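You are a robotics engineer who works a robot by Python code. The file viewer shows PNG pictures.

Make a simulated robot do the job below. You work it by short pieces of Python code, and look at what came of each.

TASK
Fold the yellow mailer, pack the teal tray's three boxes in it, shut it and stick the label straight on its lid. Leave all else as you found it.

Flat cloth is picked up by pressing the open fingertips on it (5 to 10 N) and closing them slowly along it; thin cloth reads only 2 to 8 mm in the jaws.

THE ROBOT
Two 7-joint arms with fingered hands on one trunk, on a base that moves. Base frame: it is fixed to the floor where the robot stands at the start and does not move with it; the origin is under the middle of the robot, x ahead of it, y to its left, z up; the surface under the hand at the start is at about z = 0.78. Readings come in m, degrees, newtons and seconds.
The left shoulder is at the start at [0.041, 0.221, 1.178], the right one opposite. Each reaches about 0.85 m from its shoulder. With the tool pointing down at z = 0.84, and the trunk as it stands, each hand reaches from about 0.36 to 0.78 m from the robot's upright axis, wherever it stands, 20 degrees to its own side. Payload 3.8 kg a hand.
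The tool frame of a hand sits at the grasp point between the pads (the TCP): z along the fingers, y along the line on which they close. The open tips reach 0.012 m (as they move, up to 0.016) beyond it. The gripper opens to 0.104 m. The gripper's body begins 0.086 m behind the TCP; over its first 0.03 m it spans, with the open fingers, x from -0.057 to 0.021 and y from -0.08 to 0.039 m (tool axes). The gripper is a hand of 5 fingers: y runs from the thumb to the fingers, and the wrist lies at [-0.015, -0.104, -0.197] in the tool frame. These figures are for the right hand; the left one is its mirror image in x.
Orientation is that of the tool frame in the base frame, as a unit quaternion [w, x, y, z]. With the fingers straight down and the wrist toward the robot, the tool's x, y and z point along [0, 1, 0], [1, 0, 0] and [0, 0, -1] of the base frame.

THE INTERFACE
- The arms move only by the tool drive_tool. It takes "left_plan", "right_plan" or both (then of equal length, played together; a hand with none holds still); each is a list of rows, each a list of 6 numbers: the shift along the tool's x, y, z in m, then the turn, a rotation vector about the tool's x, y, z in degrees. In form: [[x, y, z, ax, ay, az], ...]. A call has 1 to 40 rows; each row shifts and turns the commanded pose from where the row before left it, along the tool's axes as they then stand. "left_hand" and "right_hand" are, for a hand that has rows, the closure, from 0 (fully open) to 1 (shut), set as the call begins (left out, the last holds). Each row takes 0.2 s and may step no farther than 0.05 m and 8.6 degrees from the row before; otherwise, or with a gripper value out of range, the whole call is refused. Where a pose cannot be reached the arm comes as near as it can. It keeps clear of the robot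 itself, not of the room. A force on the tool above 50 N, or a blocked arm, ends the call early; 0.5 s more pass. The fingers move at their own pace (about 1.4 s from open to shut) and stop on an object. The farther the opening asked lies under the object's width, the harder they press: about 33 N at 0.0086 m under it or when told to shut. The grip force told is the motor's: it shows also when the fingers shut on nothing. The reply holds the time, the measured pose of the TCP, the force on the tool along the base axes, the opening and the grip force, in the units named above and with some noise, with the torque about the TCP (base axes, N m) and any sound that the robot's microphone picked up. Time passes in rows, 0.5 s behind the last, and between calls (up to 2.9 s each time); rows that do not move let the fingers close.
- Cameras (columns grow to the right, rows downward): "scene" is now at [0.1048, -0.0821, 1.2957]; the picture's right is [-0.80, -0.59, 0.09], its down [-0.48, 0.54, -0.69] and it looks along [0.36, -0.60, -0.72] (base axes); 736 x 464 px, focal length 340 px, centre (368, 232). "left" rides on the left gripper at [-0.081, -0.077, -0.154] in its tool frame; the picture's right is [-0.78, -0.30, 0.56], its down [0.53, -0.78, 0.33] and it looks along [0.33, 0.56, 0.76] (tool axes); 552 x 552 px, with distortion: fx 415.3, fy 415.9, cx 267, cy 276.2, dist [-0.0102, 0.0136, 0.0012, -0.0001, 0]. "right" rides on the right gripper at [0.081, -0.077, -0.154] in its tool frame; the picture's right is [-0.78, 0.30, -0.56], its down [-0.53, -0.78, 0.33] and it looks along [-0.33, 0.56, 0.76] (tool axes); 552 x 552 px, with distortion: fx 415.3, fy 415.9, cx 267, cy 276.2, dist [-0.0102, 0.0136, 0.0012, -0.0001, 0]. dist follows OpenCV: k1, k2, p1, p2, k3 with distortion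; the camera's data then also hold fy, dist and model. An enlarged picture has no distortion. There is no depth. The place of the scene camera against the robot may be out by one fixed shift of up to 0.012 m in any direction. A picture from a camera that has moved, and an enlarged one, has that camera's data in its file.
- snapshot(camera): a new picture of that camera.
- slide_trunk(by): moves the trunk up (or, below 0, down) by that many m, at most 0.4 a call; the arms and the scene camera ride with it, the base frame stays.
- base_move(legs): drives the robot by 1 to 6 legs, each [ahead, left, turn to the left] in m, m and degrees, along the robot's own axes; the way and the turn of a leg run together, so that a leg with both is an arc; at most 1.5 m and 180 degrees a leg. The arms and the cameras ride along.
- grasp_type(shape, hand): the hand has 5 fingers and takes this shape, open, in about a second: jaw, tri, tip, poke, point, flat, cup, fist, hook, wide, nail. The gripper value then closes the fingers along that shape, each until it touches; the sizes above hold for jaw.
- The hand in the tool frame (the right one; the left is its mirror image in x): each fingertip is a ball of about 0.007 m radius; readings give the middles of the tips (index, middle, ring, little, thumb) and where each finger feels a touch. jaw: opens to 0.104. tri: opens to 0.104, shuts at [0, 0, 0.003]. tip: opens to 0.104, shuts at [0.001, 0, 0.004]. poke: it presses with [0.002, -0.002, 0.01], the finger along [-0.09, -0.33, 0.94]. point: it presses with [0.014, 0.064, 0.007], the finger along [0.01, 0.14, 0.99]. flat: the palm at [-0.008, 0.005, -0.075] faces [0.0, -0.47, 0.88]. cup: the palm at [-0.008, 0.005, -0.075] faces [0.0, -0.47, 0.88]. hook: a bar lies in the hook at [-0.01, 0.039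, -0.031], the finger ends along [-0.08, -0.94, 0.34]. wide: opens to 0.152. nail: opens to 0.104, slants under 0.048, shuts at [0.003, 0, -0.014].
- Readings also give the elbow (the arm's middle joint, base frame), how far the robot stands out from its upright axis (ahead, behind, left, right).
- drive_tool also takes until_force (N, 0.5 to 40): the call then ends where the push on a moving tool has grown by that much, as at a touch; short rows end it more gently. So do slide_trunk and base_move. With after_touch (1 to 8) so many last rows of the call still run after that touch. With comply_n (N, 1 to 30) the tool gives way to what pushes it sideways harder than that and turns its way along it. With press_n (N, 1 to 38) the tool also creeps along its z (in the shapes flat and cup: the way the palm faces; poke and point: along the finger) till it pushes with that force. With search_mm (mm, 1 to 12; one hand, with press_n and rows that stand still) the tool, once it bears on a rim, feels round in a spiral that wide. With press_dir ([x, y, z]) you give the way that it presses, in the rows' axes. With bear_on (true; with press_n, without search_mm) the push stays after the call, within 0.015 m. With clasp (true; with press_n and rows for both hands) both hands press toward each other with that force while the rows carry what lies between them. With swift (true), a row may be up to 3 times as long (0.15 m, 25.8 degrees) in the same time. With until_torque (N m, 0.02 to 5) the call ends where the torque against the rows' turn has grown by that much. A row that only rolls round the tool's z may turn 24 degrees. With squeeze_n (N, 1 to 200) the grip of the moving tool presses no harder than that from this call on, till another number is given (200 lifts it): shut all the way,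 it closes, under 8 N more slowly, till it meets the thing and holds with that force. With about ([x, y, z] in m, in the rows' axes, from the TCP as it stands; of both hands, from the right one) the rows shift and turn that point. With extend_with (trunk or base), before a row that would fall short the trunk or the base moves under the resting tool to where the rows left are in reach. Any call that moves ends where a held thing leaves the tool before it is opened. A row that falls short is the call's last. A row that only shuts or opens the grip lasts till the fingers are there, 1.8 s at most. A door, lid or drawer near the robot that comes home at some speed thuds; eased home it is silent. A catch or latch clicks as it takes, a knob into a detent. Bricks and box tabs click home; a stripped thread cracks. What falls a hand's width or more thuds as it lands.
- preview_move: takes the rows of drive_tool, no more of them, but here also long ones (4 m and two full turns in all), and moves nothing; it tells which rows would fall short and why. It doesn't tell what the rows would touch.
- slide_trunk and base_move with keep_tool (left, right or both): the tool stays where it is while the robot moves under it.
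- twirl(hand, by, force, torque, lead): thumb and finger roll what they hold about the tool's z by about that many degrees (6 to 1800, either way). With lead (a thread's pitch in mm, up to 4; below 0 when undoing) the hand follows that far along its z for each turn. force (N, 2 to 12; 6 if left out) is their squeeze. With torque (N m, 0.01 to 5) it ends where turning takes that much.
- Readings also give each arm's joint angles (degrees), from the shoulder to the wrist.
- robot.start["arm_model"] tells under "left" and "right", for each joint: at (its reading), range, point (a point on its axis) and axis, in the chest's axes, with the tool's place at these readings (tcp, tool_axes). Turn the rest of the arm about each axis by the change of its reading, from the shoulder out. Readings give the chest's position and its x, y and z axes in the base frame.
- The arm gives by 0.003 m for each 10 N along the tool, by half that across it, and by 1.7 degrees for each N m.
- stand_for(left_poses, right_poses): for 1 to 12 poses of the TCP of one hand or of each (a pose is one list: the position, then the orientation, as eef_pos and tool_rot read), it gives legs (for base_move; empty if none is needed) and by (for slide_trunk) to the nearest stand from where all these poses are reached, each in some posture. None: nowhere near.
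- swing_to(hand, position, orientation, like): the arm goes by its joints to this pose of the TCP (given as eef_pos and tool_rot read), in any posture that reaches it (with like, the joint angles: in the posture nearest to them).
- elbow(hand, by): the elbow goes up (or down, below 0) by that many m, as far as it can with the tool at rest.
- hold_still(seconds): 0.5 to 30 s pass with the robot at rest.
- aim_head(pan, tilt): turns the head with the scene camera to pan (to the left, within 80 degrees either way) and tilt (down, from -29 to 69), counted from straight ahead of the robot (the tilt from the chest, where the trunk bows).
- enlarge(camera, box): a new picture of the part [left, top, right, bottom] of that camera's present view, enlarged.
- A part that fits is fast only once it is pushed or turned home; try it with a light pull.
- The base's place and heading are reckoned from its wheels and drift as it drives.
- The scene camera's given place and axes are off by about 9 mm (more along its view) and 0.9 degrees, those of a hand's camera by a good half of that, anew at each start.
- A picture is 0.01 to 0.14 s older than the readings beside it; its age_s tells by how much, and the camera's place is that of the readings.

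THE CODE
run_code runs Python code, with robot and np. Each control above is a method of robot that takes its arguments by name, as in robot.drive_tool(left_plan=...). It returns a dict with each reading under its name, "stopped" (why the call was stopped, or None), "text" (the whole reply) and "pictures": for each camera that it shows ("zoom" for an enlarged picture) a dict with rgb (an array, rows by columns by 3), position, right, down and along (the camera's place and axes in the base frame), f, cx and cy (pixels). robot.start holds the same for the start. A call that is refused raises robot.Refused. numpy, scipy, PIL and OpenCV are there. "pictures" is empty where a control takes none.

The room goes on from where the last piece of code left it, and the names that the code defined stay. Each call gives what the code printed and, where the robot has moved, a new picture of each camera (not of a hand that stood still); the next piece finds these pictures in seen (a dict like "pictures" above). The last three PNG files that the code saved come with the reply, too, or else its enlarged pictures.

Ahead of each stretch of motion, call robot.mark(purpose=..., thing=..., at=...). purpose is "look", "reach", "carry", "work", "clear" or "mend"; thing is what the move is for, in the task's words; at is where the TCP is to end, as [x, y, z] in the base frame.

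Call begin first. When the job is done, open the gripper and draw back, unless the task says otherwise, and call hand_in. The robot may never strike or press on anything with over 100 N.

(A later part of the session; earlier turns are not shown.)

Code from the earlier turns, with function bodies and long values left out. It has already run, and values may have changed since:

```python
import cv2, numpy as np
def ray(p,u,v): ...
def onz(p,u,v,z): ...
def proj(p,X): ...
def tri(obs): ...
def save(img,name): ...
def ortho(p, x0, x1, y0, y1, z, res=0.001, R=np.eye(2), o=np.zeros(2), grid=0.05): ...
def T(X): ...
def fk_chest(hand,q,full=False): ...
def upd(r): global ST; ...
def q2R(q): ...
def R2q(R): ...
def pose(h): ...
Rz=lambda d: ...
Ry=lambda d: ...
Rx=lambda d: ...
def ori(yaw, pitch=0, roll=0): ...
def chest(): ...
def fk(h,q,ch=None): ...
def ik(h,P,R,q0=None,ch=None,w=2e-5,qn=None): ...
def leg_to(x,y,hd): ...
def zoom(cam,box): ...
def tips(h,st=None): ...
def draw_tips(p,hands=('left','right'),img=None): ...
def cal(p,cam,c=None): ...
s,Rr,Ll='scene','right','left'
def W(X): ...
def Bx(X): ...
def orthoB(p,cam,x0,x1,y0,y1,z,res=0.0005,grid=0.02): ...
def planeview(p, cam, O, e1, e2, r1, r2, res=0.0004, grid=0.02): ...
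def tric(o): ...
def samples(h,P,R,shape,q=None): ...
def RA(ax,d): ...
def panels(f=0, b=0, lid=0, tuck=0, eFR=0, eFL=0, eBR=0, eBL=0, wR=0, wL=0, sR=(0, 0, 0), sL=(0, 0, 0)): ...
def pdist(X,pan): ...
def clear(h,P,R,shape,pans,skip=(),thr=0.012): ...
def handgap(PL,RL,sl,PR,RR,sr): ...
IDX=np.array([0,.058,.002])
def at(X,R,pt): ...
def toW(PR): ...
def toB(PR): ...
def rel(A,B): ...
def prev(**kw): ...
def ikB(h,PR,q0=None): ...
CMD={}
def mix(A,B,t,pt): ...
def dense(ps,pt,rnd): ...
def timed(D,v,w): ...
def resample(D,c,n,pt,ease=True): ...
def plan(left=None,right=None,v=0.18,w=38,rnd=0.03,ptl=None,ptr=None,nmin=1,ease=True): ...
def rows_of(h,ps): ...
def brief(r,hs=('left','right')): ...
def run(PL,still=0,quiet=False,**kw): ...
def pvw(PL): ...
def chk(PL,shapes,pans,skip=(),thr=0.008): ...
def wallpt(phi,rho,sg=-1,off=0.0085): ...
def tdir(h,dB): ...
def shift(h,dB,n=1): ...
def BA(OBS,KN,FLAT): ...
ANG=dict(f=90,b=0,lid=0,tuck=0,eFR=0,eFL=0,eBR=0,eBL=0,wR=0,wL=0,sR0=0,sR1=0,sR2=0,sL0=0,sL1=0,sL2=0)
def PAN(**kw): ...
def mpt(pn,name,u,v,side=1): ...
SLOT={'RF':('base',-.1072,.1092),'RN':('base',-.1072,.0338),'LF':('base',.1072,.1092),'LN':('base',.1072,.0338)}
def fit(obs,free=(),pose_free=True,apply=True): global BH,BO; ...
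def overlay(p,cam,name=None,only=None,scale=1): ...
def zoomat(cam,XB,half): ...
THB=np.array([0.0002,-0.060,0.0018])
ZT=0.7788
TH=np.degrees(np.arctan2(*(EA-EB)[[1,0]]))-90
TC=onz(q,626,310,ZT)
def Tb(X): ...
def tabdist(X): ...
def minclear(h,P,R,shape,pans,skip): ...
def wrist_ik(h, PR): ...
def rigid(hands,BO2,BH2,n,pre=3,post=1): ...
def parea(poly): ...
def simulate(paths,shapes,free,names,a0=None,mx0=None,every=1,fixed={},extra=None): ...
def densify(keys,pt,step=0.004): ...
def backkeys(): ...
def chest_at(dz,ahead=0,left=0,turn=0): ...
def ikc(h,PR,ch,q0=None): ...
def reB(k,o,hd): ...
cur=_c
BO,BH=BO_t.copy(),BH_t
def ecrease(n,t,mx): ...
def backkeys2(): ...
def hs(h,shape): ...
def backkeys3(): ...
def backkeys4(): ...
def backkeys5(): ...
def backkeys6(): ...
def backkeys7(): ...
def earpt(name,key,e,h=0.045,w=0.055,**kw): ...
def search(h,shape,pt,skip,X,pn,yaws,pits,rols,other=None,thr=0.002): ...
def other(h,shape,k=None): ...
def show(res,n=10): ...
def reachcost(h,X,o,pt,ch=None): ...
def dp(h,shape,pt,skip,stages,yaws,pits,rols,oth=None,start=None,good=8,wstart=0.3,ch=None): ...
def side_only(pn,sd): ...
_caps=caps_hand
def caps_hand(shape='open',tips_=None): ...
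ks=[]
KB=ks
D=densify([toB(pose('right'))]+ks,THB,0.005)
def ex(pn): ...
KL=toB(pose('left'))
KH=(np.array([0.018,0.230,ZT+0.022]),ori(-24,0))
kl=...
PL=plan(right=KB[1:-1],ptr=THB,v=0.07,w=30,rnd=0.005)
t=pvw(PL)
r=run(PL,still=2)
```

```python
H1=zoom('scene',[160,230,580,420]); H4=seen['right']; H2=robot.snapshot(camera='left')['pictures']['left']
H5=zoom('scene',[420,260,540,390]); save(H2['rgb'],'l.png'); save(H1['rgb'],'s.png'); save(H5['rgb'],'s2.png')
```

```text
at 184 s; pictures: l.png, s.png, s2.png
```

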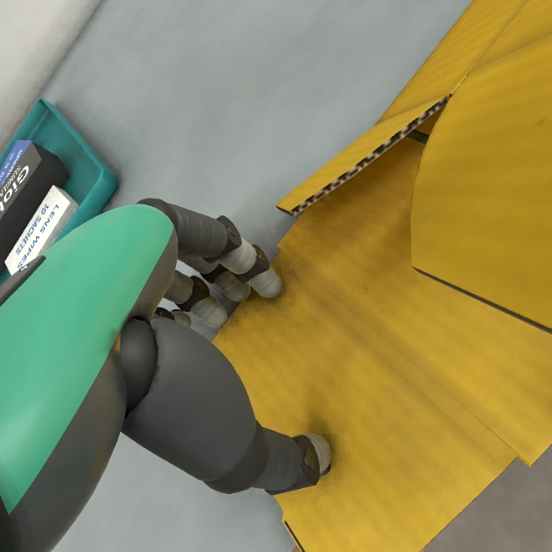

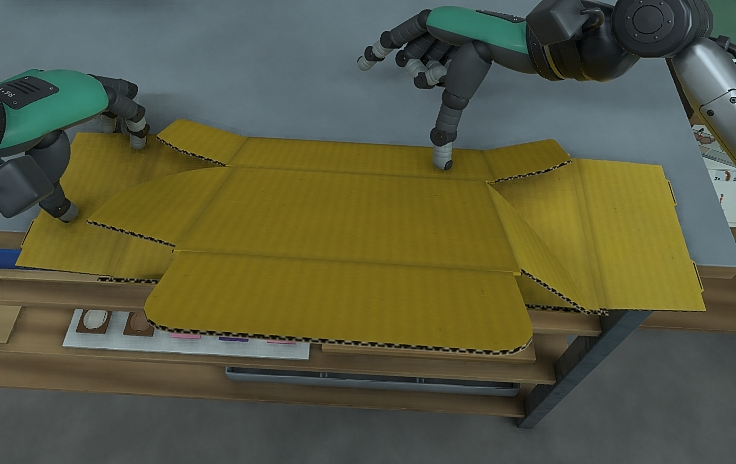

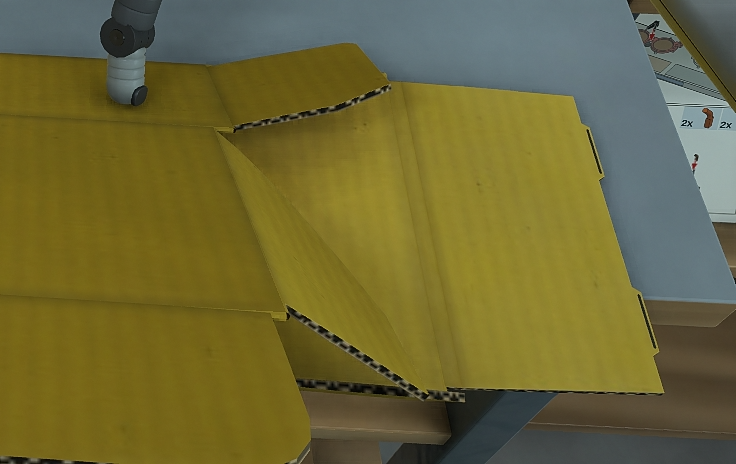

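```python
ANG.update(b=138,lid=5,eBR=-10,eBL=-10)
fit([(H1,s,706,309,('inR',-.065,.0745)),(H1,s,662,166,('inR',.065,.0745)),(H1,s,75,134,('inL',.065,.0745)),(H1,s,15,264,('inL',-.065,.0745)),(H1,s,580,160,('outR',.0735,.0785)),
 (H1,s,88,223,('wingL',.11,.068,0)),(H1,s,174,250,('lid',.103,.139,-1)),(H1,s,521,273,('lid',-.103,.139,-1)),(H1,s,588,313,('wingR',.11,.068,0)),
 (H1,s,157,138,('earBL',.061,.068,0)),(H1,s,571,161,('earBR',.061,.068,0)),(H1,s,179,120,('earBL',.006,.068,-1)),(H1,s,554,140,('earBR',.006,.068,-1)),(H1,s,226,166,('back',.111,.0778,0)),(H1,s,495,183,('back',-.111,.0778,0)),
 (H2,Ll,277,207,('earBL',.006,.068,-1)),(H2,Ll,292,213,('earBL',.061,.068,0)),(H2,Ll,414,267,('wingL',.11,.068,0)),(H2,Ll,452,95,('back',.111,.0778,0)),(H2,Ll,530,465,('outL',-.0735,.0785))],free=('b','lid','wR','wL','eBR','eBL'))
print(Tb(BO),BH-TH); brief(r)
save(np.hstack([overlay(H2,'left'),overlay(H4,'right')]),'o1.png'); overlay(H1,'scene','o2.png');
```

```text
moved [-12.7   0.2] turn -3.10 {'b': 141.4, 'lid': 1.9, 'wR': 38.0, 'wL': -12.3, 'eBR': -13.4, 'eBL': -13.6} res mm [ 1.4  0.7  3.1  2.  10.6 13.4  0.4  0.3  1.3  2.1  2.6  1.5  2.2  0.4  1.3  0.3  1.6 13.5  1.5  0.8]
[ 0.0304 -0.2675  0.    ] -0.9699317331265149
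t=181.2 stop=None
 l tcp[0.0192 0.2289 0.7944] idx[0.0538 0.2094 0.7912] thb[-0.0199  0.2465  0.7903] F[-0.4 -1.4 28.8] w=0.0696 g=3.3 q=[-1, 50, -8, 126, 42, -62, 9]
 r tcp[ 0.0823 -0.0315  0.8298] idx[0.1293 0.003  0.8336] thb[ 0.031  -0.0657  0.8271] F[ 3.1  2.5 12. ] w=0.0927 g=0.0 q=[25, 26, -24, 102, 66, -65, 4]
  >left_mean force: [-0.9, -0.79, 29.64]
  >left_still pressing with: 30
  >left_touch: [[-0.0102, 0.0422, 0.0113], [0.0079, 0.0494, 0.0116], -, -, [-0.0026, -0.048, 0.0108]]
  >right_mean force: [5.27, 0.09, 12.42]
  >right_touch: [-, -, -, -, [-0.0028, -0.0699, 0.0016]]
  >right joints allow a turn about the tool's z of: [170.0, -160.0]
at 184 s; pictures: o1.png, o2.png
```

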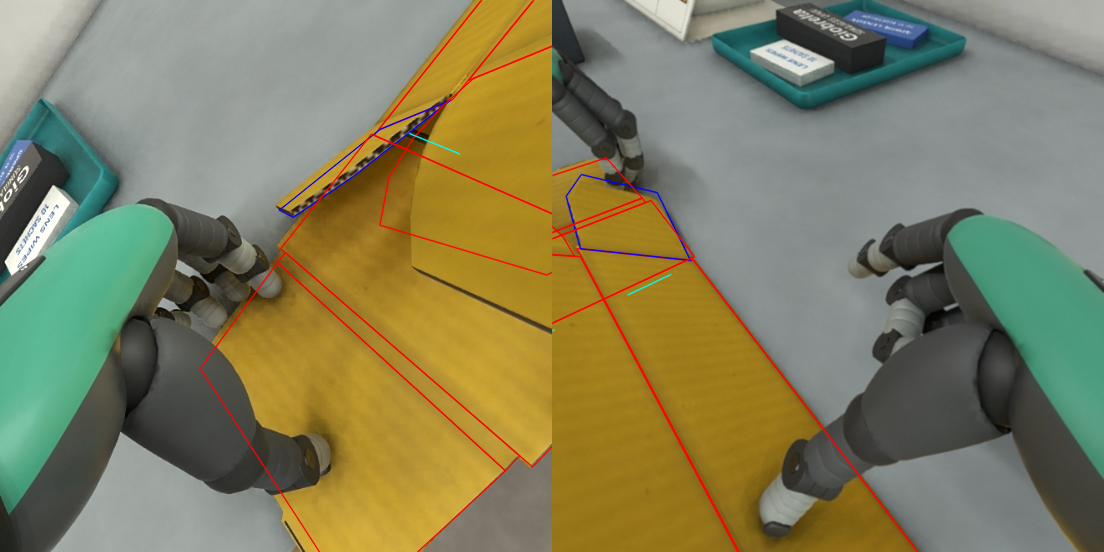

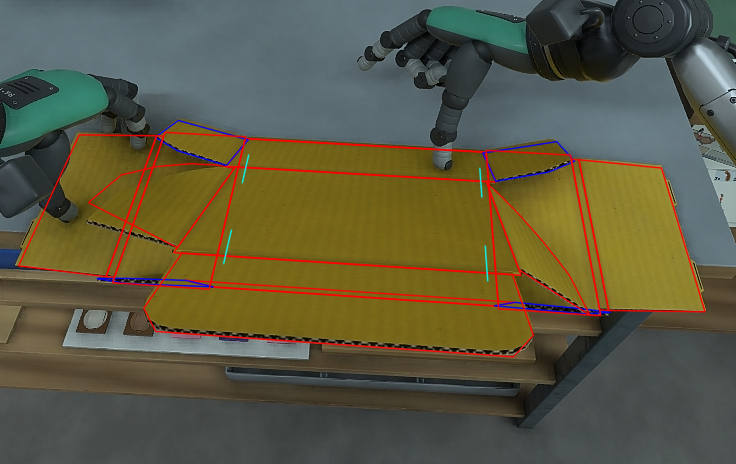

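```python
for i in range(3):
    r=upd(robot.hold_still(seconds=3)); print(r['time'],(np.array(r['right_ft_force'])@Rz(BH)).round(2),r.get('right_mean force'),Bx(tips('right')[4]))
print(r['text'])
```

```text
188.6 [ 4.38 -0.22  6.5 ] [4.59, -1.65, 6.76] [ 0.0328 -0.0682  0.8217]
191.6 [ 4.47 -0.72  6.3 ] [4.36, -1.65, 6.67] [ 0.0327 -0.0681  0.8217]
194.7 [ 4.6  -0.24  7.2 ] [4.19, -1.57, 6.41] [ 0.0323 -0.068   0.8211]
time: 194.7
left_eef_pos: [0.4469, -0.309, 0.7944]
left_tool_rot: [0.002, 0.914, 0.406, 0.004]
left_ft_force: [0.4, 0.0, 29.6]
left_mean force: [0.67, -0.7, 29.02]
left_still pressing with: 30
left_wrist_torque: [0.25, 0.48, -0.11]
left_gripper_width: 0.0702
left_grasp_force: 0.8
left_shape: jaw
left_fingertips: [[-0.008, 0.0395, 0.0032], [0.0104, 0.0481, 0.0037], [0.0268, 0.0396, 0.0], [0.0417, 0.0399, -0.0119], [0.0025, -0.0428, 0.0038]]
left_touch: [[-0.0105, 0.0411, 0.0113], [0.0068, 0.0489, 0.0124], -, -, [-0.0018, -0.0489, 0.0109]]
left_joint angles: [-1.1, 50.4, -7.8, 126.1, 42.0, -62.4, 9.1]
left_elbow: [0.1539, 0.0117, 0.9543]
right_eef_pos: [0.4102, -0.5742, 0.8263]
right_tool_rot: [-0.215, 0.573, 0.758, 0.226]
right_ft_force: [4.2, -1.9, 7.2]
right_mean force: [4.19, -1.57, 6.41]
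right_wrist_torque: [-0.17, 0.35, 0.19]
right_gripper_width: 0.0921
right_grasp_force: 0.1
right_shape: nail
right_fingertips: [[0.0002, 0.0583, 0.0019], [-0.0088, -0.0024, -0.0472], [-0.025, -0.0071, -0.0555], [-0.0366, -0.0087, -0.0611], [-0.0004, -0.0619, -0.0012]]
right_touch: [-, -, -, -, [-0.0048, -0.0689, 0.0004]]
right_joint angles: [24.8, 25.9, -23.8, 102.3, 66.7, -64.3, 2.9]
right_elbow: [0.0074, -0.7604, 0.9026]
trunk travel left (down, up): [-0.227, 0.23]
robot x, y, heading: [-0.0273, -0.3913, -18.5]
stands out: [0.548, 0.355, 0.522, 0.413]
chest position: [-0.0236, -0.3989, 1.1542]
chest axes: [[0.9399, -0.3128, -0.1372], [0.3159, 0.9488, 0.0012], [0.1298, -0.0445, 0.9905]]
head pan, tilt: [0.0, 42.0]
at 195 s; pictures: scene, right
```

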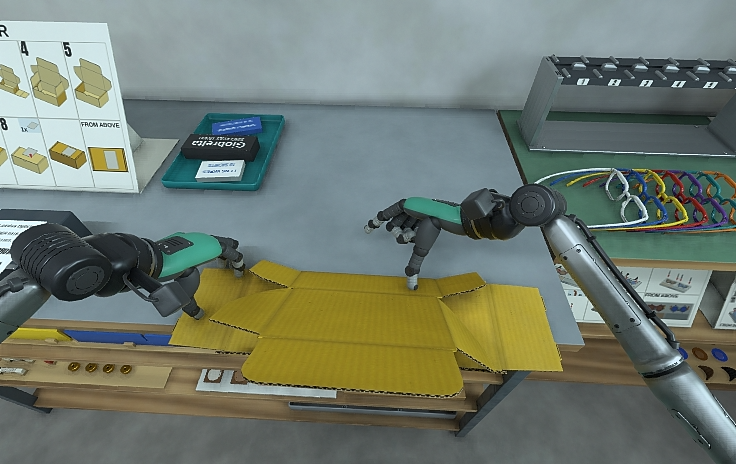

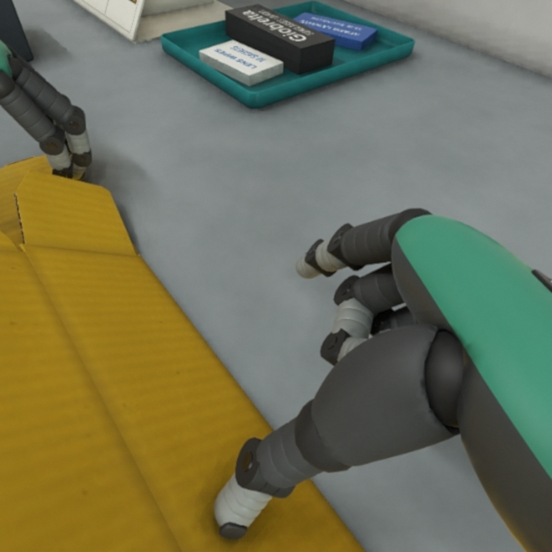

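```python
CMD.clear()
x,z=wallpt(163,0.057,1)
PL=plan(right=[at([x,-0.066,z],ori(32,11,36),THB)],ptr=THB,v=0.008,w=6,ease=False); t=pvw(PL); print(t); assert 'short' not in t
robot.mark(purpose='work',thing='crease the back wall of the mailer harder',at=PL['right'][-1][0].tolist())
r=run(PL,still=8); brief(r,['left'])
H1=zoom('scene',[160,230,580,430]); H4=seen['right']
```

```text
10 rows: every row is in reach
t=200.4 stop=None
 r tcp[ 0.073  -0.0358  0.8249] idx[ 0.1209 -0.0038  0.834 ] thb[ 0.0235 -0.0689  0.8148] F[ 8.   0.3 16.6] w=0.0921 g=0.1 q=[18, 27, -21, 107, 66, -58, 2]
  >left_mean force: [-0.2, -0.71, 28.19]
  >left_still pressing with: 30
  >left_touch: [[-0.0109, 0.0423, 0.0111], [0.0073, 0.0481, 0.0112], -, -, [0.0003, -0.0489, 0.0102]]
  >right_mean force: [7.8, -3.0, 18.44]
  >right_touch: [-, -, -, -, [-0.0049, -0.0688, 0.0002]]
  >right joints allow a turn about the tool's z of: [100.0, -170.0]
t=200.4 stop=None
 l tcp[0.0191 0.2286 0.7941] idx[0.0532 0.207  0.7912] thb[-0.0209  0.2469  0.7921] F[ 0.3 -1.3 27.3] w=0.0686 g=0.5 q=[-1, 50, -8, 126, 42, -62, 9]
  >left_mean force: [-0.2, -0.71, 28.19]
  >left_still pressing with: 30
  >left_touch: [[-0.0109, 0.0423, 0.0111], [0.0073, 0.0481, 0.0112], -, -, [0.0003, -0.0489, 0.0102]]
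  >right_mean force: [7.8, -3.0, 18.44]
  >right_touch: [-, -, -, -, [-0.0049, -0.0688, 0.0002]]
  >right joints allow a turn about the tool's z of: [100.0, -170.0]
at 201 s; pictures: scene, right, 236_zoom.png
```

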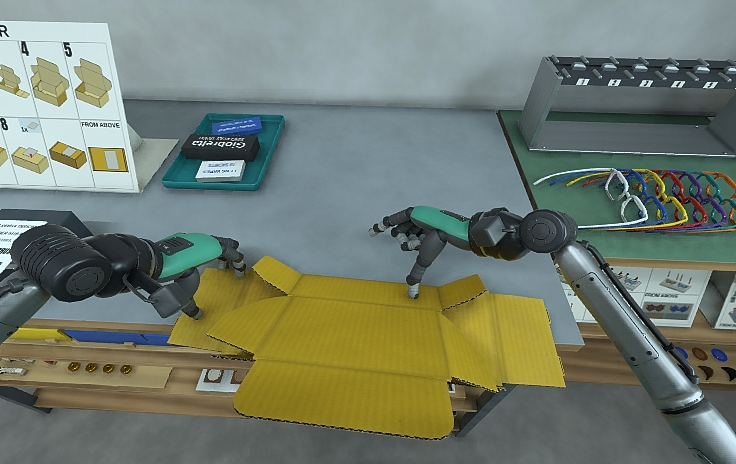

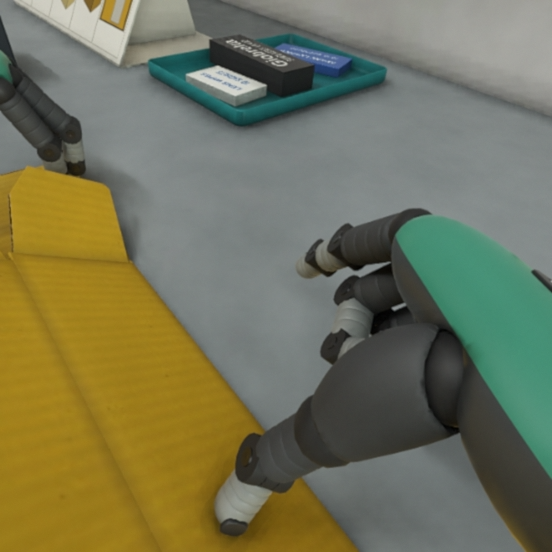

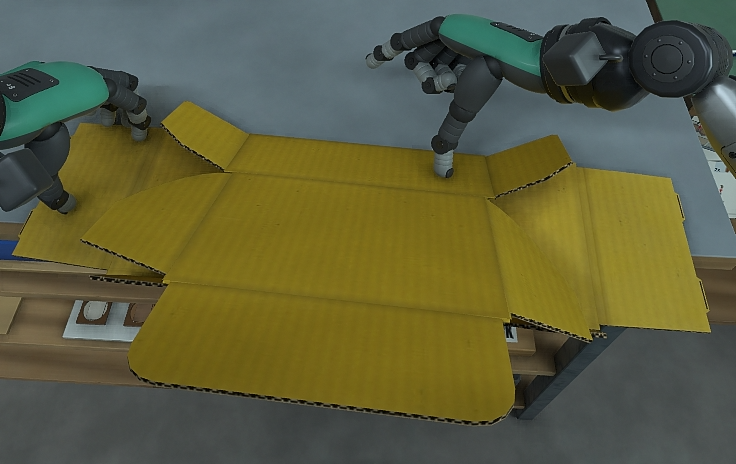

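```python
fit([(H1,s,711,331,('inR',-.065,.0745)),(H1,s,671,179,('inR',.065,.0745)),(H1,s,79,125,('inL',.065,.0745)),(H1,s,12,255,('inL',-.065,.0745)),(H1,s,585,168,('outR',.0735,.0785)),
 (H1,s,164,281,('lid',.103,.139,-1)),(H1,s,510,320,('lid',-.103,.139,-1)),(H1,s,161,123,('earBL',.061,.068,0)),(H1,s,572,164,('earBR',.061,.068,0)),(H1,s,187,100,('earBL',.006,.068,-1)),(H1,s,556,135,('earBR',.006,.068,-1)),(H1,s,222,171,('back',.111,.0778,0)),(H1,s,494,198,('back',-.111,.0778,0))],free=('b','lid','eBR','eBL'))
ANG['wL']=3; print(Tb(BO),BH-TH); CMD.clear(); brief(r,['right'])
ks=[]
for phi,rho,y,o in[(143,0.059,-0.068,(32,3,38)),(125,0.060,-0.069,(30,-3,43)),(106,0.061,-0.07,(27,-4,48)),(88,0.062,-0.072,(22,-3,54)),(70,0.062,-0.08,(14,-1,57))]:
    x,z=wallpt(phi,rho,1); ks.append(at([x,y,z],ori(*o),THB))
ks.append(at([0.118,-0.13,ZT+0.052],ori(4,0,57),THB))
PL=plan(right=ks,ptr=THB,v=0.07,w=35,rnd=0.01); t=pvw(PL); print(t); assert 'short' not in t
robot.mark(purpose='clear',thing='back wall of the mailer',at=PL['right'][-1][0].tolist())
r=run(PL); brief(r,['left'])
H1=zoom('scene',[150,70,600,400])
```

```text
moved [-11.7   0.9] turn -2.37 {'b': 146.6, 'lid': 1.9, 'eBR': -25.8, 'eBL': -28.0} res mm [1.6 1.3 1.2 1.3 9.3 1.  0.1 1.3 2.  1.7 2.  1.4 1.2]
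[ 0.0187 -0.2664  0.    ] -3.3439097707213925
t=200.4 stop=None
 r tcp[ 0.0861 -0.0331  0.8249] idx[0.1327 0.0007 0.834 ] thb[ 0.038  -0.0683  0.8148] F[ 8.   0.7 16.6] w=0.0921 g=0.1 q=[18, 27, -21, 107, 66, -58, 2]
  >left_mean force: [-0.2, -0.71, 28.19]
  >left_still pressing with: 30
  >left_touch: [[-0.0109, 0.0423, 0.0111], [0.0073, 0.0481, 0.0112], -, -, [0.0003, -0.0489, 0.0102]]
  >right_mean force: [7.8, -3.0, 18.44]
  >right_touch: [-, -, -, -, [-0.0049, -0.0688, 0.0002]]
  >right joints allow a turn about the tool's z of: [100.0, -170.0]
14 rows: every row is in reach
t=206.5 stop=None
 r tcp[ 0.1763 -0.1253  0.8209] idx[ 0.2343 -0.1197  0.8208] thb[ 0.1162 -0.1288  0.8192] F[ 1.3  0.5 -0.2] w=0.0965 g=0.1 q=[15, 24, -6, 95, 73, -51, 15]
  >left_still pressing with: 30
  >left_touch: [[-0.0116, 0.0424, 0.0109], [0.0065, 0.0475, 0.0099], -, -, [-0.0008, -0.0488, 0.0098]]
  >right joints allow a turn about the tool's z of: [160.0, -90.0]
t=206.5 stop=None
 l tcp[0.0211 0.2286 0.7941] idx[0.0559 0.2083 0.7912] thb[-0.0197  0.2454  0.7921] F[ 0.1 -0.9 30.6] w=0.0683 g=0.5 q=[-2, 50, -8, 126, 42, -62, 9]
  >left_still pressing with: 30
  >left_touch: [[-0.0116, 0.0424, 0.0109], [0.0065, 0.0475, 0.0099], -, -, [-0.0008, -0.0488, 0.0098]]
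  >right joints allow a turn about the tool's z of: [160.0, -90.0]
at 207 s; pictures: scene, right, 240_zoom.png
```

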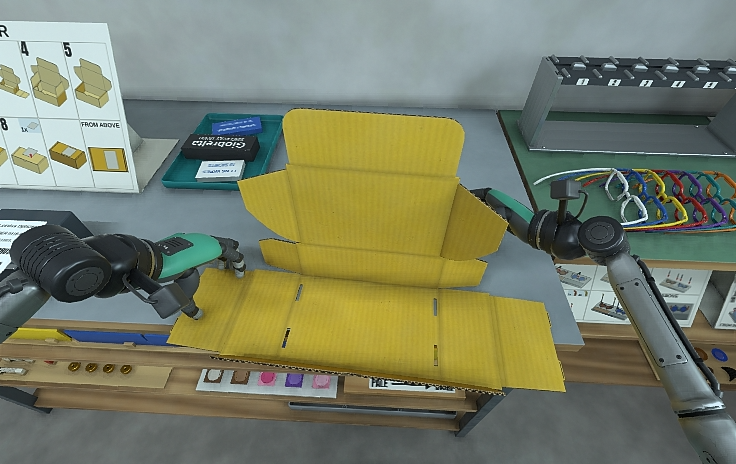

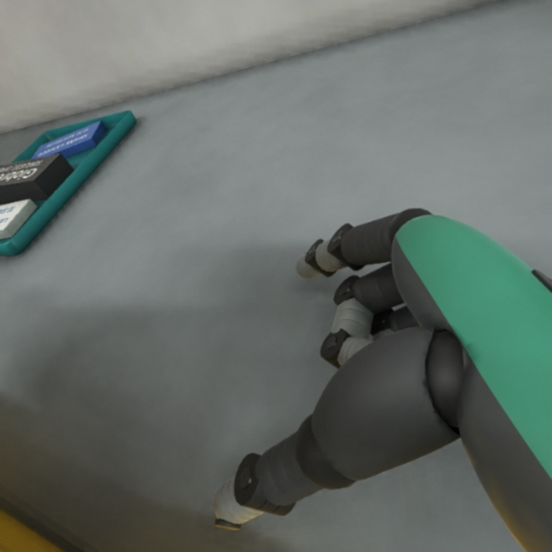

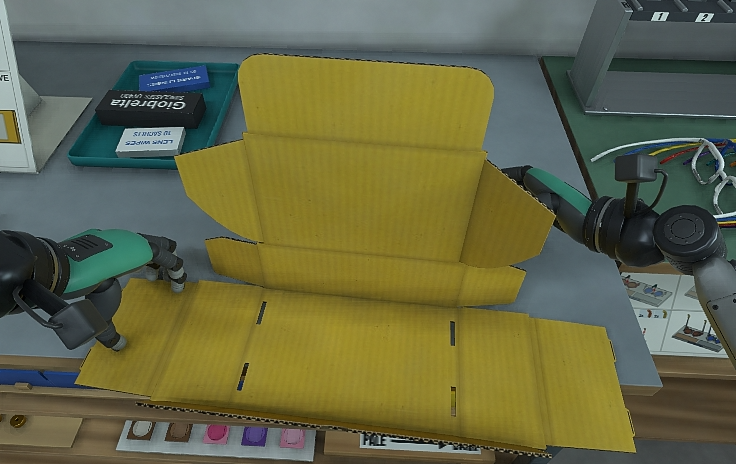

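```python
ANG.update(b=84,lid=2,eBR=-8,eBL=-8)
fit([(H1,s,452.5,334,SLOT['RF']),(H1,s,453.5,402,SLOT['RN']),(H1,s,262,312,SLOT['LF']),(H1,s,243,376,SLOT['LN']),(H1,s,636,452,('inR',-.065,.0745)),(H1,s,605,328,('inR',.065,.0745)),(H1,s,131,279,('inL',.065,.0745)),(H1,s,75,383,('inL',-.065,.0745)),
 (H1,s,187,198,('wingL',.063,.068)),(H1,s,175,157,('wingL',.11,.068)),(H1,s,244,132,('lid',.103,.139)),(H1,s,487,153,('lid',-.103,.139)),(H1,s,206,240,('earBL',.061,.068)),(H1,s,525,273,('earBR',.061,.068)),(H1,s,554,216,('wingR',.11,.068)),(H1,s,539,255,('wingR',.063,.068)),(H1,s,256,243,('back',.111,.0778)),(H1,s,466,265,('back',-.111,.0778)),(H1,s,552,457,('earFR',.061,.068,0)),(H1,s,136,404,('earFL',.061,.068,0))],free=('b','lid','wR','wL','f','eBR','eBL'))
print(Tb(BO),BH-TH); CMD.clear(); brief(r)
for y in(0.27,0.11,-0.11,-0.27): print(y,'edge at x=',-Tb(W([0,y,0]))[0])
```

```text
moved [-1.8 -0.1] turn -0.81 {'b': 85.8, 'lid': 0.0, 'wR': 33.0, 'wL': 3.4, 'f': 68.1, 'eBR': -10.8, 'eBL': -13.1} res mm [0.4 0.3 1.3 0.6 0.7 0.7 0.7 1.4 1.1 0.9 1.6 0.5 1.7 3.4 1.  1.6 1.7 1.5 0.6 1.8]
[ 0.017  -0.2664  0.    ] -4.157082355132395
t=206.5 stop=None
 l tcp[0.0196 0.229  0.7941] idx[0.0547 0.2092 0.7912] thb[-0.0214  0.2452  0.7921] F[ 0.1 -0.9 30.6] w=0.0683 g=0.5 q=[-2, 50, -8, 126, 42, -62, 9]
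 r tcp[ 0.1798 -0.1227  0.8209] idx[ 0.2378 -0.1163  0.8208] thb[ 0.1198 -0.1271  0.8192] F[ 1.3  0.5 -0.2] w=0.0965 g=0.1 q=[15, 24, -6, 95, 73, -51, 15]
  >left_still pressing with: 30
  >left_touch: [[-0.0116, 0.0424, 0.0109], [0.0065, 0.0475, 0.0099], -, -, [-0.0008, -0.0488, 0.0098]]
  >right joints allow a turn about the tool's z of: [160.0, -90.0]
0.27 edge at x= -0.03653824601161493
0.11 edge at x= -0.024939664564708253
-0.11 edge at x= -0.008991615075211607
-0.27 edge at x= 0.0026069663716950914
at 207 s; pictures: none, as the robot has not moved
```

```python
ES=(-25,10,45,80,115,150)
st=[(earpt('earBR','eBR',e,0.028,0.055),side_only(PAN(eBR=max(e,-11)),'R')) for e in ES]
print(dp('right','open',THB,('t3',),st,range(-45,31,8),range(-15,31,5),range(35,71,5),None,toB(pose('right'))[1]))
```

```text
code74:9: RuntimeWarning: invalid value encountered in arccos
  E=S+a*u+rho*(np.cos(np.radians(sw))*dn+np.sin(np.radians(sw))*ou); f=(Wc-E)/np.linalg.norm(Wc-E); b=np.degrees(np.arccos(f@ax))
([((3, 10, 60), 10.6), ((3, 10, 60), 8.4), ((3, 10, 60), 15.4), ((3, 10, 60), 14.5), ((-5, 10, 65), 8.7), ((-5, 10, 65), 6.2)], 13.8)
at 207 s; pictures: none, as the robot has not moved
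```

```python
pre=[at([0.108,-0.155,ZT+0.034],ori(3,6,58),THB),at(earpt('earBR','eBR',-25,0.028,0.055),ori(3,10,59),THB)]
arcB=[at(earpt('earBR','eBR',e,h,0.055,b=bb),ori(*o),THB) for e,bb,h,o in((0,87,.028,(3,10,59)),(20,88,.029,(3,10,59)),(40,89,.03,(3,10,59)),(60,88,.03,(2,10,59)),(80,86,.03,(0,10,60)),(100,84,.029,(-3,10,62)),(118,83,.028,(-6,10,64)),(135,82,.026,(-8,10,65)),(152,81,.024,(-9,10,66)))]
D=densify([toB(pose('right'))]+pre+arcB,THB,0.005)
a,mx=simulate({'right':D},{'right':'open'},['b','lid','wR','eBR'],['back','lid','wingR','earBR','tuck'],mx0=dict(b=146,lid=0,wR=62,eBR=0),every=4)
print([clear('right',*k,'open',{n:v for n,v in PAN().items() if n in('outR','inR','front','earFR','base')},thr=0.008) for k in pre+arcB])
PL=plan(right=pre+arcB,ptr=THB,v=0.06,w=35,rnd=0.006); t=pvw(PL); print(t)
```

```text
0 {'b': 86, 'lid': 0, 'wR': 33, 'eBR': 0} []
4 {'b': 86, 'lid': 0, 'wR': 33, 'eBR': 0} []
8 {'b': 86, 'lid': 0, 'wR': 33, 'eBR': 0} []
12 {'b': 86, 'lid': 0, 'wR': 33, 'eBR': 0} []
16 {'b': 88, 'lid': 0, 'wR': 33, 'eBR': 10} ['r:t3-earBR 0.3N']
20 {'b': 89, 'lid': 0, 'wR': 33, 'eBR': 30} ['r:t3-earBR 0.6N']
24 {'b': 89, 'lid': 0, 'wR': 33, 'eBR': 50} ['r:t3-earBR 0.9N']
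28 {'b': 88, 'lid': 0, 'wR': 33, 'eBR': 70} ['r:t3-earBR 1.2N']
32 {'b': 86, 'lid': 0, 'wR': 33, 'eBR': 90} ['r:t3-earBR 1.5N']
36 {'b': 83, 'lid': 0, 'wR': 33, 'eBR': 109} ['r:t3-earBR 1.7N']
40 {'b': 80, 'lid': -1, 'wR': 33, 'eBR': 126} ['r:t3-earBR 1.9N']
44 {'b': 78, 'lid': -1, 'wR': 33, 'eBR': 143} ['r:t3-earBR 2.1N']
46 {'b': 78, 'lid': -1, 'wR': 33, 'eBR': 151} ['r:t3-earBR 2.2N']
[{}, {}, {}, {}, {}, {}, {}, {}, {}, {}, {}]
19 rows: every row is in reach
at 209 s; pictures: scene
```

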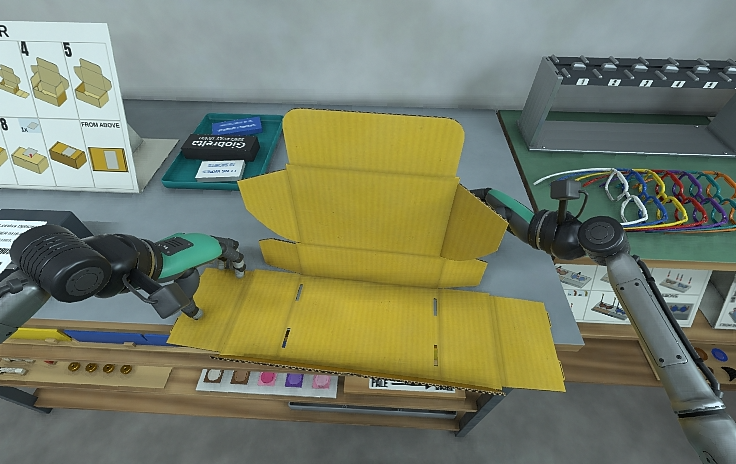

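```python
robot.mark(purpose='work',thing="fold in the back wall's right ear",at=PL['right'][-1][0].tolist())
r=run(PL,still=8); brief(r,['left'])
H1=zoom('scene',[330,170,600,400])
```

```text
t=214.2 stop=None
 r tcp[ 0.0979 -0.0792  0.8202] idx[ 0.155  -0.0865  0.8297] thb[ 0.0435 -0.0689  0.8107] F[-0.9 -0.1  0.8] w=0.0861 g=0.1 q=[-10, 13, -5, 115, 62, -29, 14]
  >left_mean force: [-0.57, -0.89, 30.12]
  >left_still pressing with: 30
  >left_touch: [[-0.0107, 0.0421, 0.0106], [0.007, 0.0484, 0.0107], -, -, [-0.0002, -0.0489, 0.0102]]
  >right_mean force: [-0.6, 0.11, 0.43]
  >right_touch: [-, -, -, -, [-0.0001, -0.0506, 0.0071]]
  >right joints allow a turn about the tool's z of: [30.0, 0.0]
t=214.2 stop=None
 l tcp[0.0196 0.229  0.7941] idx[0.0548 0.2093 0.7912] thb[-0.0214  0.2451  0.7921] F[-0.3 -1.1 30.2] w=0.0683 g=0.2 q=[-1, 50, -8, 126, 42, -62, 9]
  >left_mean force: [-0.57, -0.89, 30.12]
  >left_still pressing with: 30
  >left_touch: [[-0.0107, 0.0421, 0.0106], [0.007, 0.0484, 0.0107], -, -, [-0.0002, -0.0489, 0.0102]]
  >right_mean force: [-0.6, 0.11, 0.43]
  >right_touch: [-, -, -, -, [-0.0001, -0.0506, 0.0071]]
  >right joints allow a turn about the tool's z of: [30.0, 0.0]
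at 214 s; pictures: scene, right, 245_zoom.png
```

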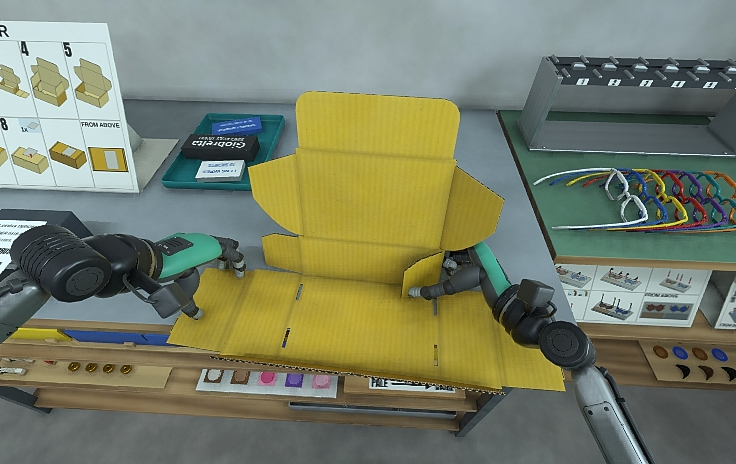

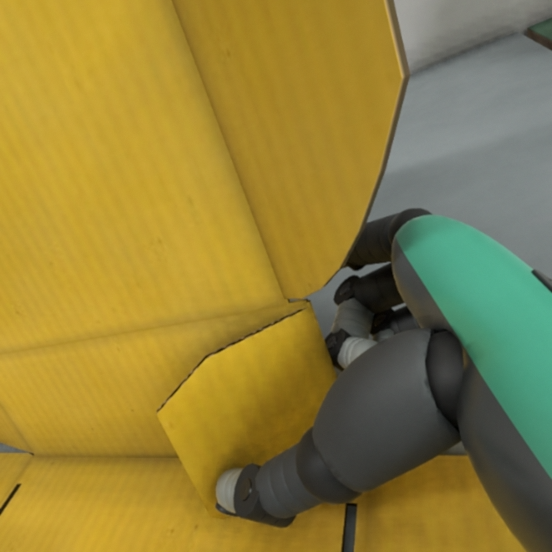

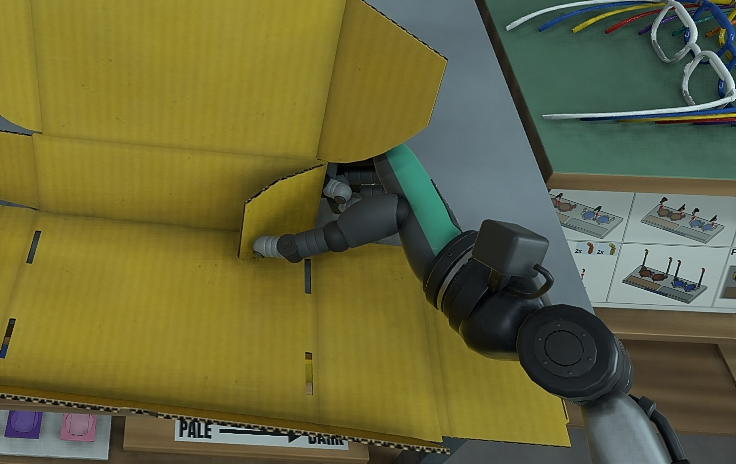

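```python
H4=seen['right']; ANG.update(eBR=140,b=78)
fit([(H1,s,245,204,('earBR',.061,.068,0)),(H1,s,238,259,('earBR',.006,.068,0)),(H1,s,326,163,('back',-.111,.0778,0)),(H4,Rr,158,411,('earBR',.061,.068,0)),(H4,Rr,207,356,('earBR',.075,.043,0)),(H1,s,447,60,('wingR',.11,.068,0)),(H1,s,429,124,('wingR',.063,.068,0)),(H4,Rr,407,77,('wingR',.063,.068,0)),(H1,s,308,276,SLOT['RF']),(H1,s,309,374,SLOT['RN']),(H1,s,34,247,SLOT['LF'])],free=('eBR','b','lid','wR'))
print(r['right_fingertips'])
ks=[at(earpt('earBR','eBR',e,0.03,0.057,b=82),ori(*o),THB) for e,o in((120,(-6,10,62)),(90,(-2,12,58)),(62,(2,14,55)))]
ks+=[at([0.0,-0.17,ZT+0.06],ori(6,18,48),THB),at([-0.02,-0.19,ZT+0.11],ori(12,22,36),THB)]
PL=plan(right=ks,ptr=THB,v=0.09,w=35,rnd=0.012); t=pvw(PL); print(t); print(chk(PL,{'left':'jaw0.3','right':'open'},PAN(b=84,eBR=80),skip=('t3','t2'))); assert 'short' not in t
robot.mark(purpose='clear',thing="the back wall's right ear",at=PL['right'][-1][0].tolist())
r=run(PL)
H1=zoom('scene',[230,70,600,400])
```

```text
moved [0.4 0.3] turn 0.18 {'eBR': 148.4, 'b': 75.5, 'lid': 1.0, 'wR': 29.5} res mm [0.2 0.2 0.8 0.3 1.  0.2 0.8 2.  0.4 0.5 0.3]
[[0.0002, 0.0583, 0.0019], [-0.0088, -0.0024, -0.0472], [-0.025, -0.0071, -0.0555], [-0.0366, -0.0087, -0.0611], [0.0009, -0.0562, 0.0013]]
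12 rows: every row is in reach
near: {'r:t1-earBR': (-16, 0), 'r:c-back': (6, 1), 'r:c-earBR': (6, 1)} gap: (267, 'i2', 't3', 0)
t=219.2 stop=None
 r tcp[ 0.0338 -0.181   0.9117] idx[ 0.087  -0.1686  0.9322] thb[-0.0192 -0.1913  0.8884] F[ 0.3 -0.1  0. ] w=0.0967 g=0.1 q=[-24, 35, 17, 141, 65, -44, 10]
  >left_still pressing with: 30
  >left_touch: [[-0.0104, 0.0418, 0.0109], [0.0071, 0.0477, 0.011], -, -, [0.0003, -0.0493, 0.0093]]
  >right joints allow a turn about the tool's z of: [10.0, -200.0]
at 219 s; pictures: scene, right, 249_zoom.png
```

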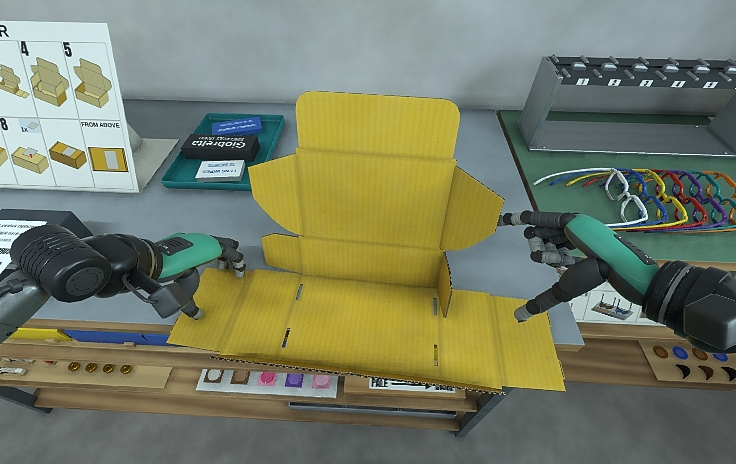

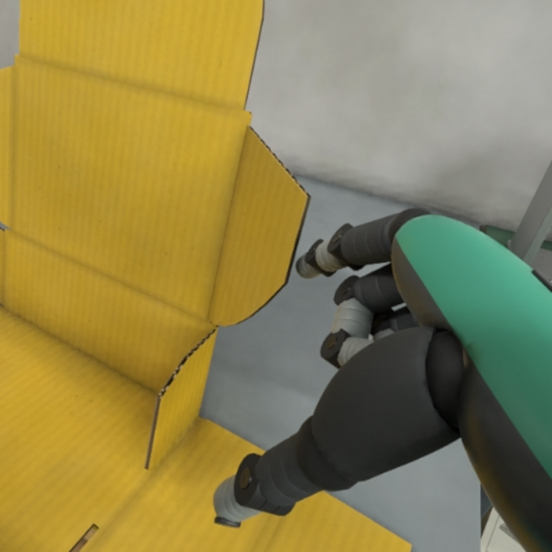

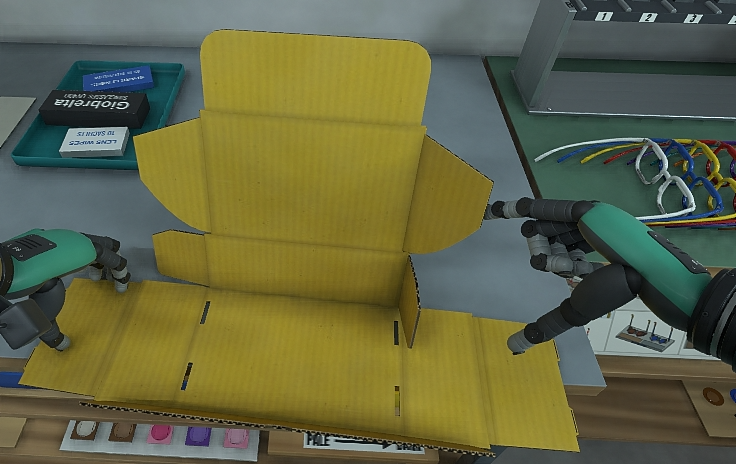

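```python
H4=seen['right']; ANG.update(eBR=80)
fit([(H1,s,420,307,('earBR',.061,.068,0)),(H1,s,410,347,('earBR',.006,.068,0)),(H1,s,409,255,('back',-.111,.0778,0)),(H4,Rr,160,394,('earBR',.061,.068,0)),(H4,Rr,147,468,('earBR',.006,.068,0)),(H1,s,493,182,('wingR',.11,.068,0)),(H4,Rr,309,196,('wingR',.11,.068,0)),(H1,s,200,109,('lid',.103,.139)),(H1,s,426,128,('lid',-.103,.139)),(H1,s,396.5,333,SLOT['RF']),(H1,s,397,401,SLOT['RN']),(H1,s,205,312,SLOT['LF'])],free=('eBR','b','lid','wR'))
robot.mark(purpose='reach',thing='front wall of the mailer',at=W([-0.09,-0.18,0.91]).tolist())
r=upd(robot.base_move(legs=[[-0.07,0,0]],keep_tool='left')); CMD.clear(); brief(r); print(r['robot x, y, heading'])
H1=zoom('scene',[170,60,590,340])
```

```text
moved [0.7 0.5] turn -0.41 {'eBR': 84.2, 'b': 73.5, 'lid': 2.6, 'wR': 31.7} res mm [1.2 1.7 2.8 1.8 0.6 0.9 1.9 2.4 0.8 0.5 0.7 0.7]
t=221.7 stop=None
 l tcp[0.0182 0.2286 0.7942] idx[0.0535 0.209  0.7913] thb[-0.0219  0.2463  0.7918] F[ 0.3  0.7 29.8] w=0.0688 g=0.6 q=[16, 44, -16, 112, 43, -65, 4]
 r tcp[-0.0387 -0.1887  0.9132] idx[ 0.0144 -0.1762  0.9337] thb[-0.0918 -0.1991  0.8899] F[-0.2 -0.1 -0.5] w=0.0967 g=0.0 q=[-24, 35, 17, 141, 65, -44, 10]
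  >left_still pressing with: 30
  >left_touch: [[-0.0103, 0.0422, 0.0108], [0.007, 0.0466, 0.0114], -, -, [-0.0001, -0.0495, 0.0101]]
[-0.1001, -0.3712, -18.9]
at 222 s; pictures: scene, right, 252_zoom.png
```

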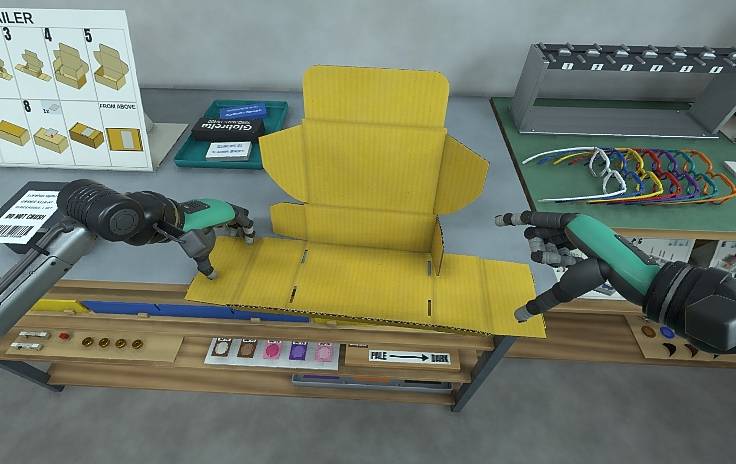

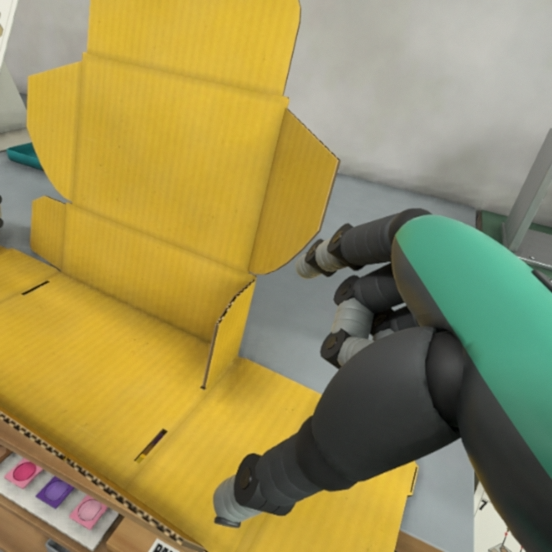

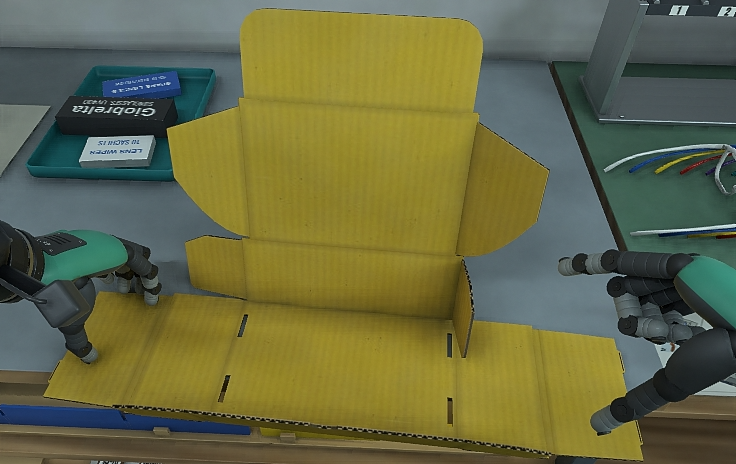

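```python
H4=seen['right']
fit([(H1,s,449,345.5,SLOT['RF']),(H1,s,450,411,SLOT['RN']),(H1,s,243,326,SLOT['LF']),(H1,s,224,388,SLOT['LN']),(H1,s,644,459,('inR',-.065,.0745)),(H1,s,613,339,('inR',.065,.0745)),(H1,s,100,293,('inL',.065,.0745)),(H1,s,44,395,('inL',-.065,.0745)),(H1,s,239,97,('lid',.103,.139)),(H1,s,479,115,('lid',-.103,.139)),(H1,s,243,237,('back',.111,.0778)),(H1,s,463,257,('back',-.111,.0778)),(H1,s,471,300,('earBR',.061,.068,0)),(H1,s,465,357,('earBR',.006,.068,0)),(H4,Rr,218,322,('earBR',.061,.068,0)),(H4,Rr,203,387,('earBR',.006,.068,0)),(H4,Rr,36,287,SLOT['LF']),(H4,Rr,151,445,SLOT['RF']),(H1,s,112,405,('earFL',.061,.068,0)),(H1,s,557,458,('earFR',.061,.068,0))],free=('b','lid','eBR','f'))
S3=seen['scene']; q=cal(S3,'scene')
EA=onz(q,0,276,ZT); q1=cal(H1,'scene'); EB=onz(q1,735,397,ZT) ; print(Tb(EA),Tb(onz(q1,0,370,ZT)),Tb(onz(q1,55,371,ZT)),Tb(onz(q1,650,395,ZT)))
```

```text
moved [-0.9 -0.1] turn 0.41 {'b': 72.9, 'lid': 1.8, 'eBR': 85.5, 'f': 68.1} res mm [ 0.7  1.2  0.   0.7  1.8  1.2  1.1  0.7  1.9  1.   1.7  0.6  8.3  2.1  2.4  1.4  2.7 76.9  2.2  4.6]
[0.     0.     0.7788] [-0.0013 -0.269   0.7788] [ 0.0001 -0.3237  0.7788] [ 0.001  -0.9021  0.7788]
at 222 s; pictures: none, as the robot has not moved
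```

```python
YC=Tb(TC)[1]; print(Tb(BO),BH-TH,YC)
BO_now,BH_now=BO.copy(),BH
piv=W([0.025,0.23,0]); BH_t=TH+0.3; BO_t=piv+Rz(BH_t-BH)@(BO-piv); print(Tb(BO_t))
BO,BH=BO_t.copy(),BH_t
OL=other('left','jaw0.3'); R0=toB(pose('right'))[1]
G=(range(-15,76,10),range(0,66,8),range(-20,66,10))
for pt,skip in((IDX,('i3',)),(THB,('t3',))):
    st=[]
    for phi in(62,90,115,147):
        x,z=wallpt(phi,0.062); st.append((np.array([x,-0.045,z]),side_only(PAN(f=max(phi,68),eFR=-15 if phi>130 else 0),'R')))
    print('wall',skip,dp('right','open',pt,skip,st,*G,OL,R0))
    st=[(earpt('earFR','eFR',e,0.032,0.055,f=82),side_only(PAN(f=82,eFR=max(e,-10)),'R')) for e in(-25,10,45,80,115,148)]
    print('ear',skip,dp('right','open',pt,skip,st,*G,OL,R0))
BO,BH=BO_now.copy(),BH_now
```

```text
[ 0.0168 -0.6046  0.    ] -3.971536205009972 -0.9221983233664641
[ 0.0339 -0.6071  0.    ]
wall ('i3',) ([((-15, 32, 40), 13.3), ((-15, 32, 40), 10.1), ((-15, 32, 40), 11.7), ((-15, 32, 40), 10.3)], 6.9)
ear ('i3',) ([((-5, 24, 50), 19.1), ((-5, 24, 50), 8.1), ((5, 16, 50), 8.9), ((15, 8, 50), 9.5), ((25, 0, 50), 8.6), ((35, 0, 60), 7.7)], 31.8)
wall ('t3',) ([((-5, 48, 40), 7.9), ((-5, 48, 40), 9.0), ((-5, 48, 40), 15.7), ((-5, 48, 40), 10.3)], 8.8)
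ear ('t3',) ([((-5, 48, 60), 12.7), ((-5, 48, 60), 7.7), ((-5, 48, 60), 16.5), ((-5, 48, 60), 18.3), ((-5, 48, 60), 11.6), ((-5, 48, 60), 5.5)], 21.0)
at 222 s; pictures: none, as the robot has not moved
```

```python
RW=ori(-5,48,44)
def fk_(phi,rho=0.062,y=-0.05,R=None):
    x,z=wallpt(phi,rho); return at([x,y,z],RW if R is None else R,THB)
kk=[at([-0.122,-0.15,ZT+0.095],ori(2,38,42),THB),at([-0.13,-0.075,ZT+0.06],RW,THB),fk_(58)]+[fk_(p) for p in(72,86,100,114,128)]
a=plan(right=kk[:3],ptr=THB,v=0.12,rnd=0.02)['right']
print(chk({'right':a},{'left':'jaw0.3','right':'open'},PAN()))
def chain(h,parts):
    # parts: list of (keys, kwargs); joined into one list of poses
    global cur
    c0=cur; out=[]
    try:
        for keys,kw in parts:
            if out: cur=lambda hh,_p=out[-1]: _p if hh==h else c0(hh)
            out=out+plan(**{h:keys},**kw)[h]
    finally: cur=c0
    return out
PL={'right':chain('right',[(kk[:3],dict(ptr=THB,v=0.12,rnd=0.02)),(kk[3:],dict(ptr=THB,v=0.05,rnd=0.005))])}
t=pvw(PL); print(t); assert 'short' not in t
robot.mark(purpose='mend',thing='crease the front wall of the mailer harder',at=PL['right'][-1][0].tolist())
r=run(PL,still=2)
H1=zoom('scene',[170,130,590,400])
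```

```text
near: {} gap: (205, 'cam', 'i3', 8)
19 rows: right hand would fall short: row 3, 4 (row 3: joint 4 at its end (1 is at the shoulder); short by 0.023 m and 7.0 degrees; another posture of the arm reaches the last pose; with extend_with the robot looks for a place from which the rows are in reach)
Traceback (most recent call last):
  File "code94", line 19, in <module>
    t=pvw(PL); print(t); assert 'short' not in t
                                ^^^^^^^^^^^^^^^^
AssertionError
at 224 s; pictures: scene
```

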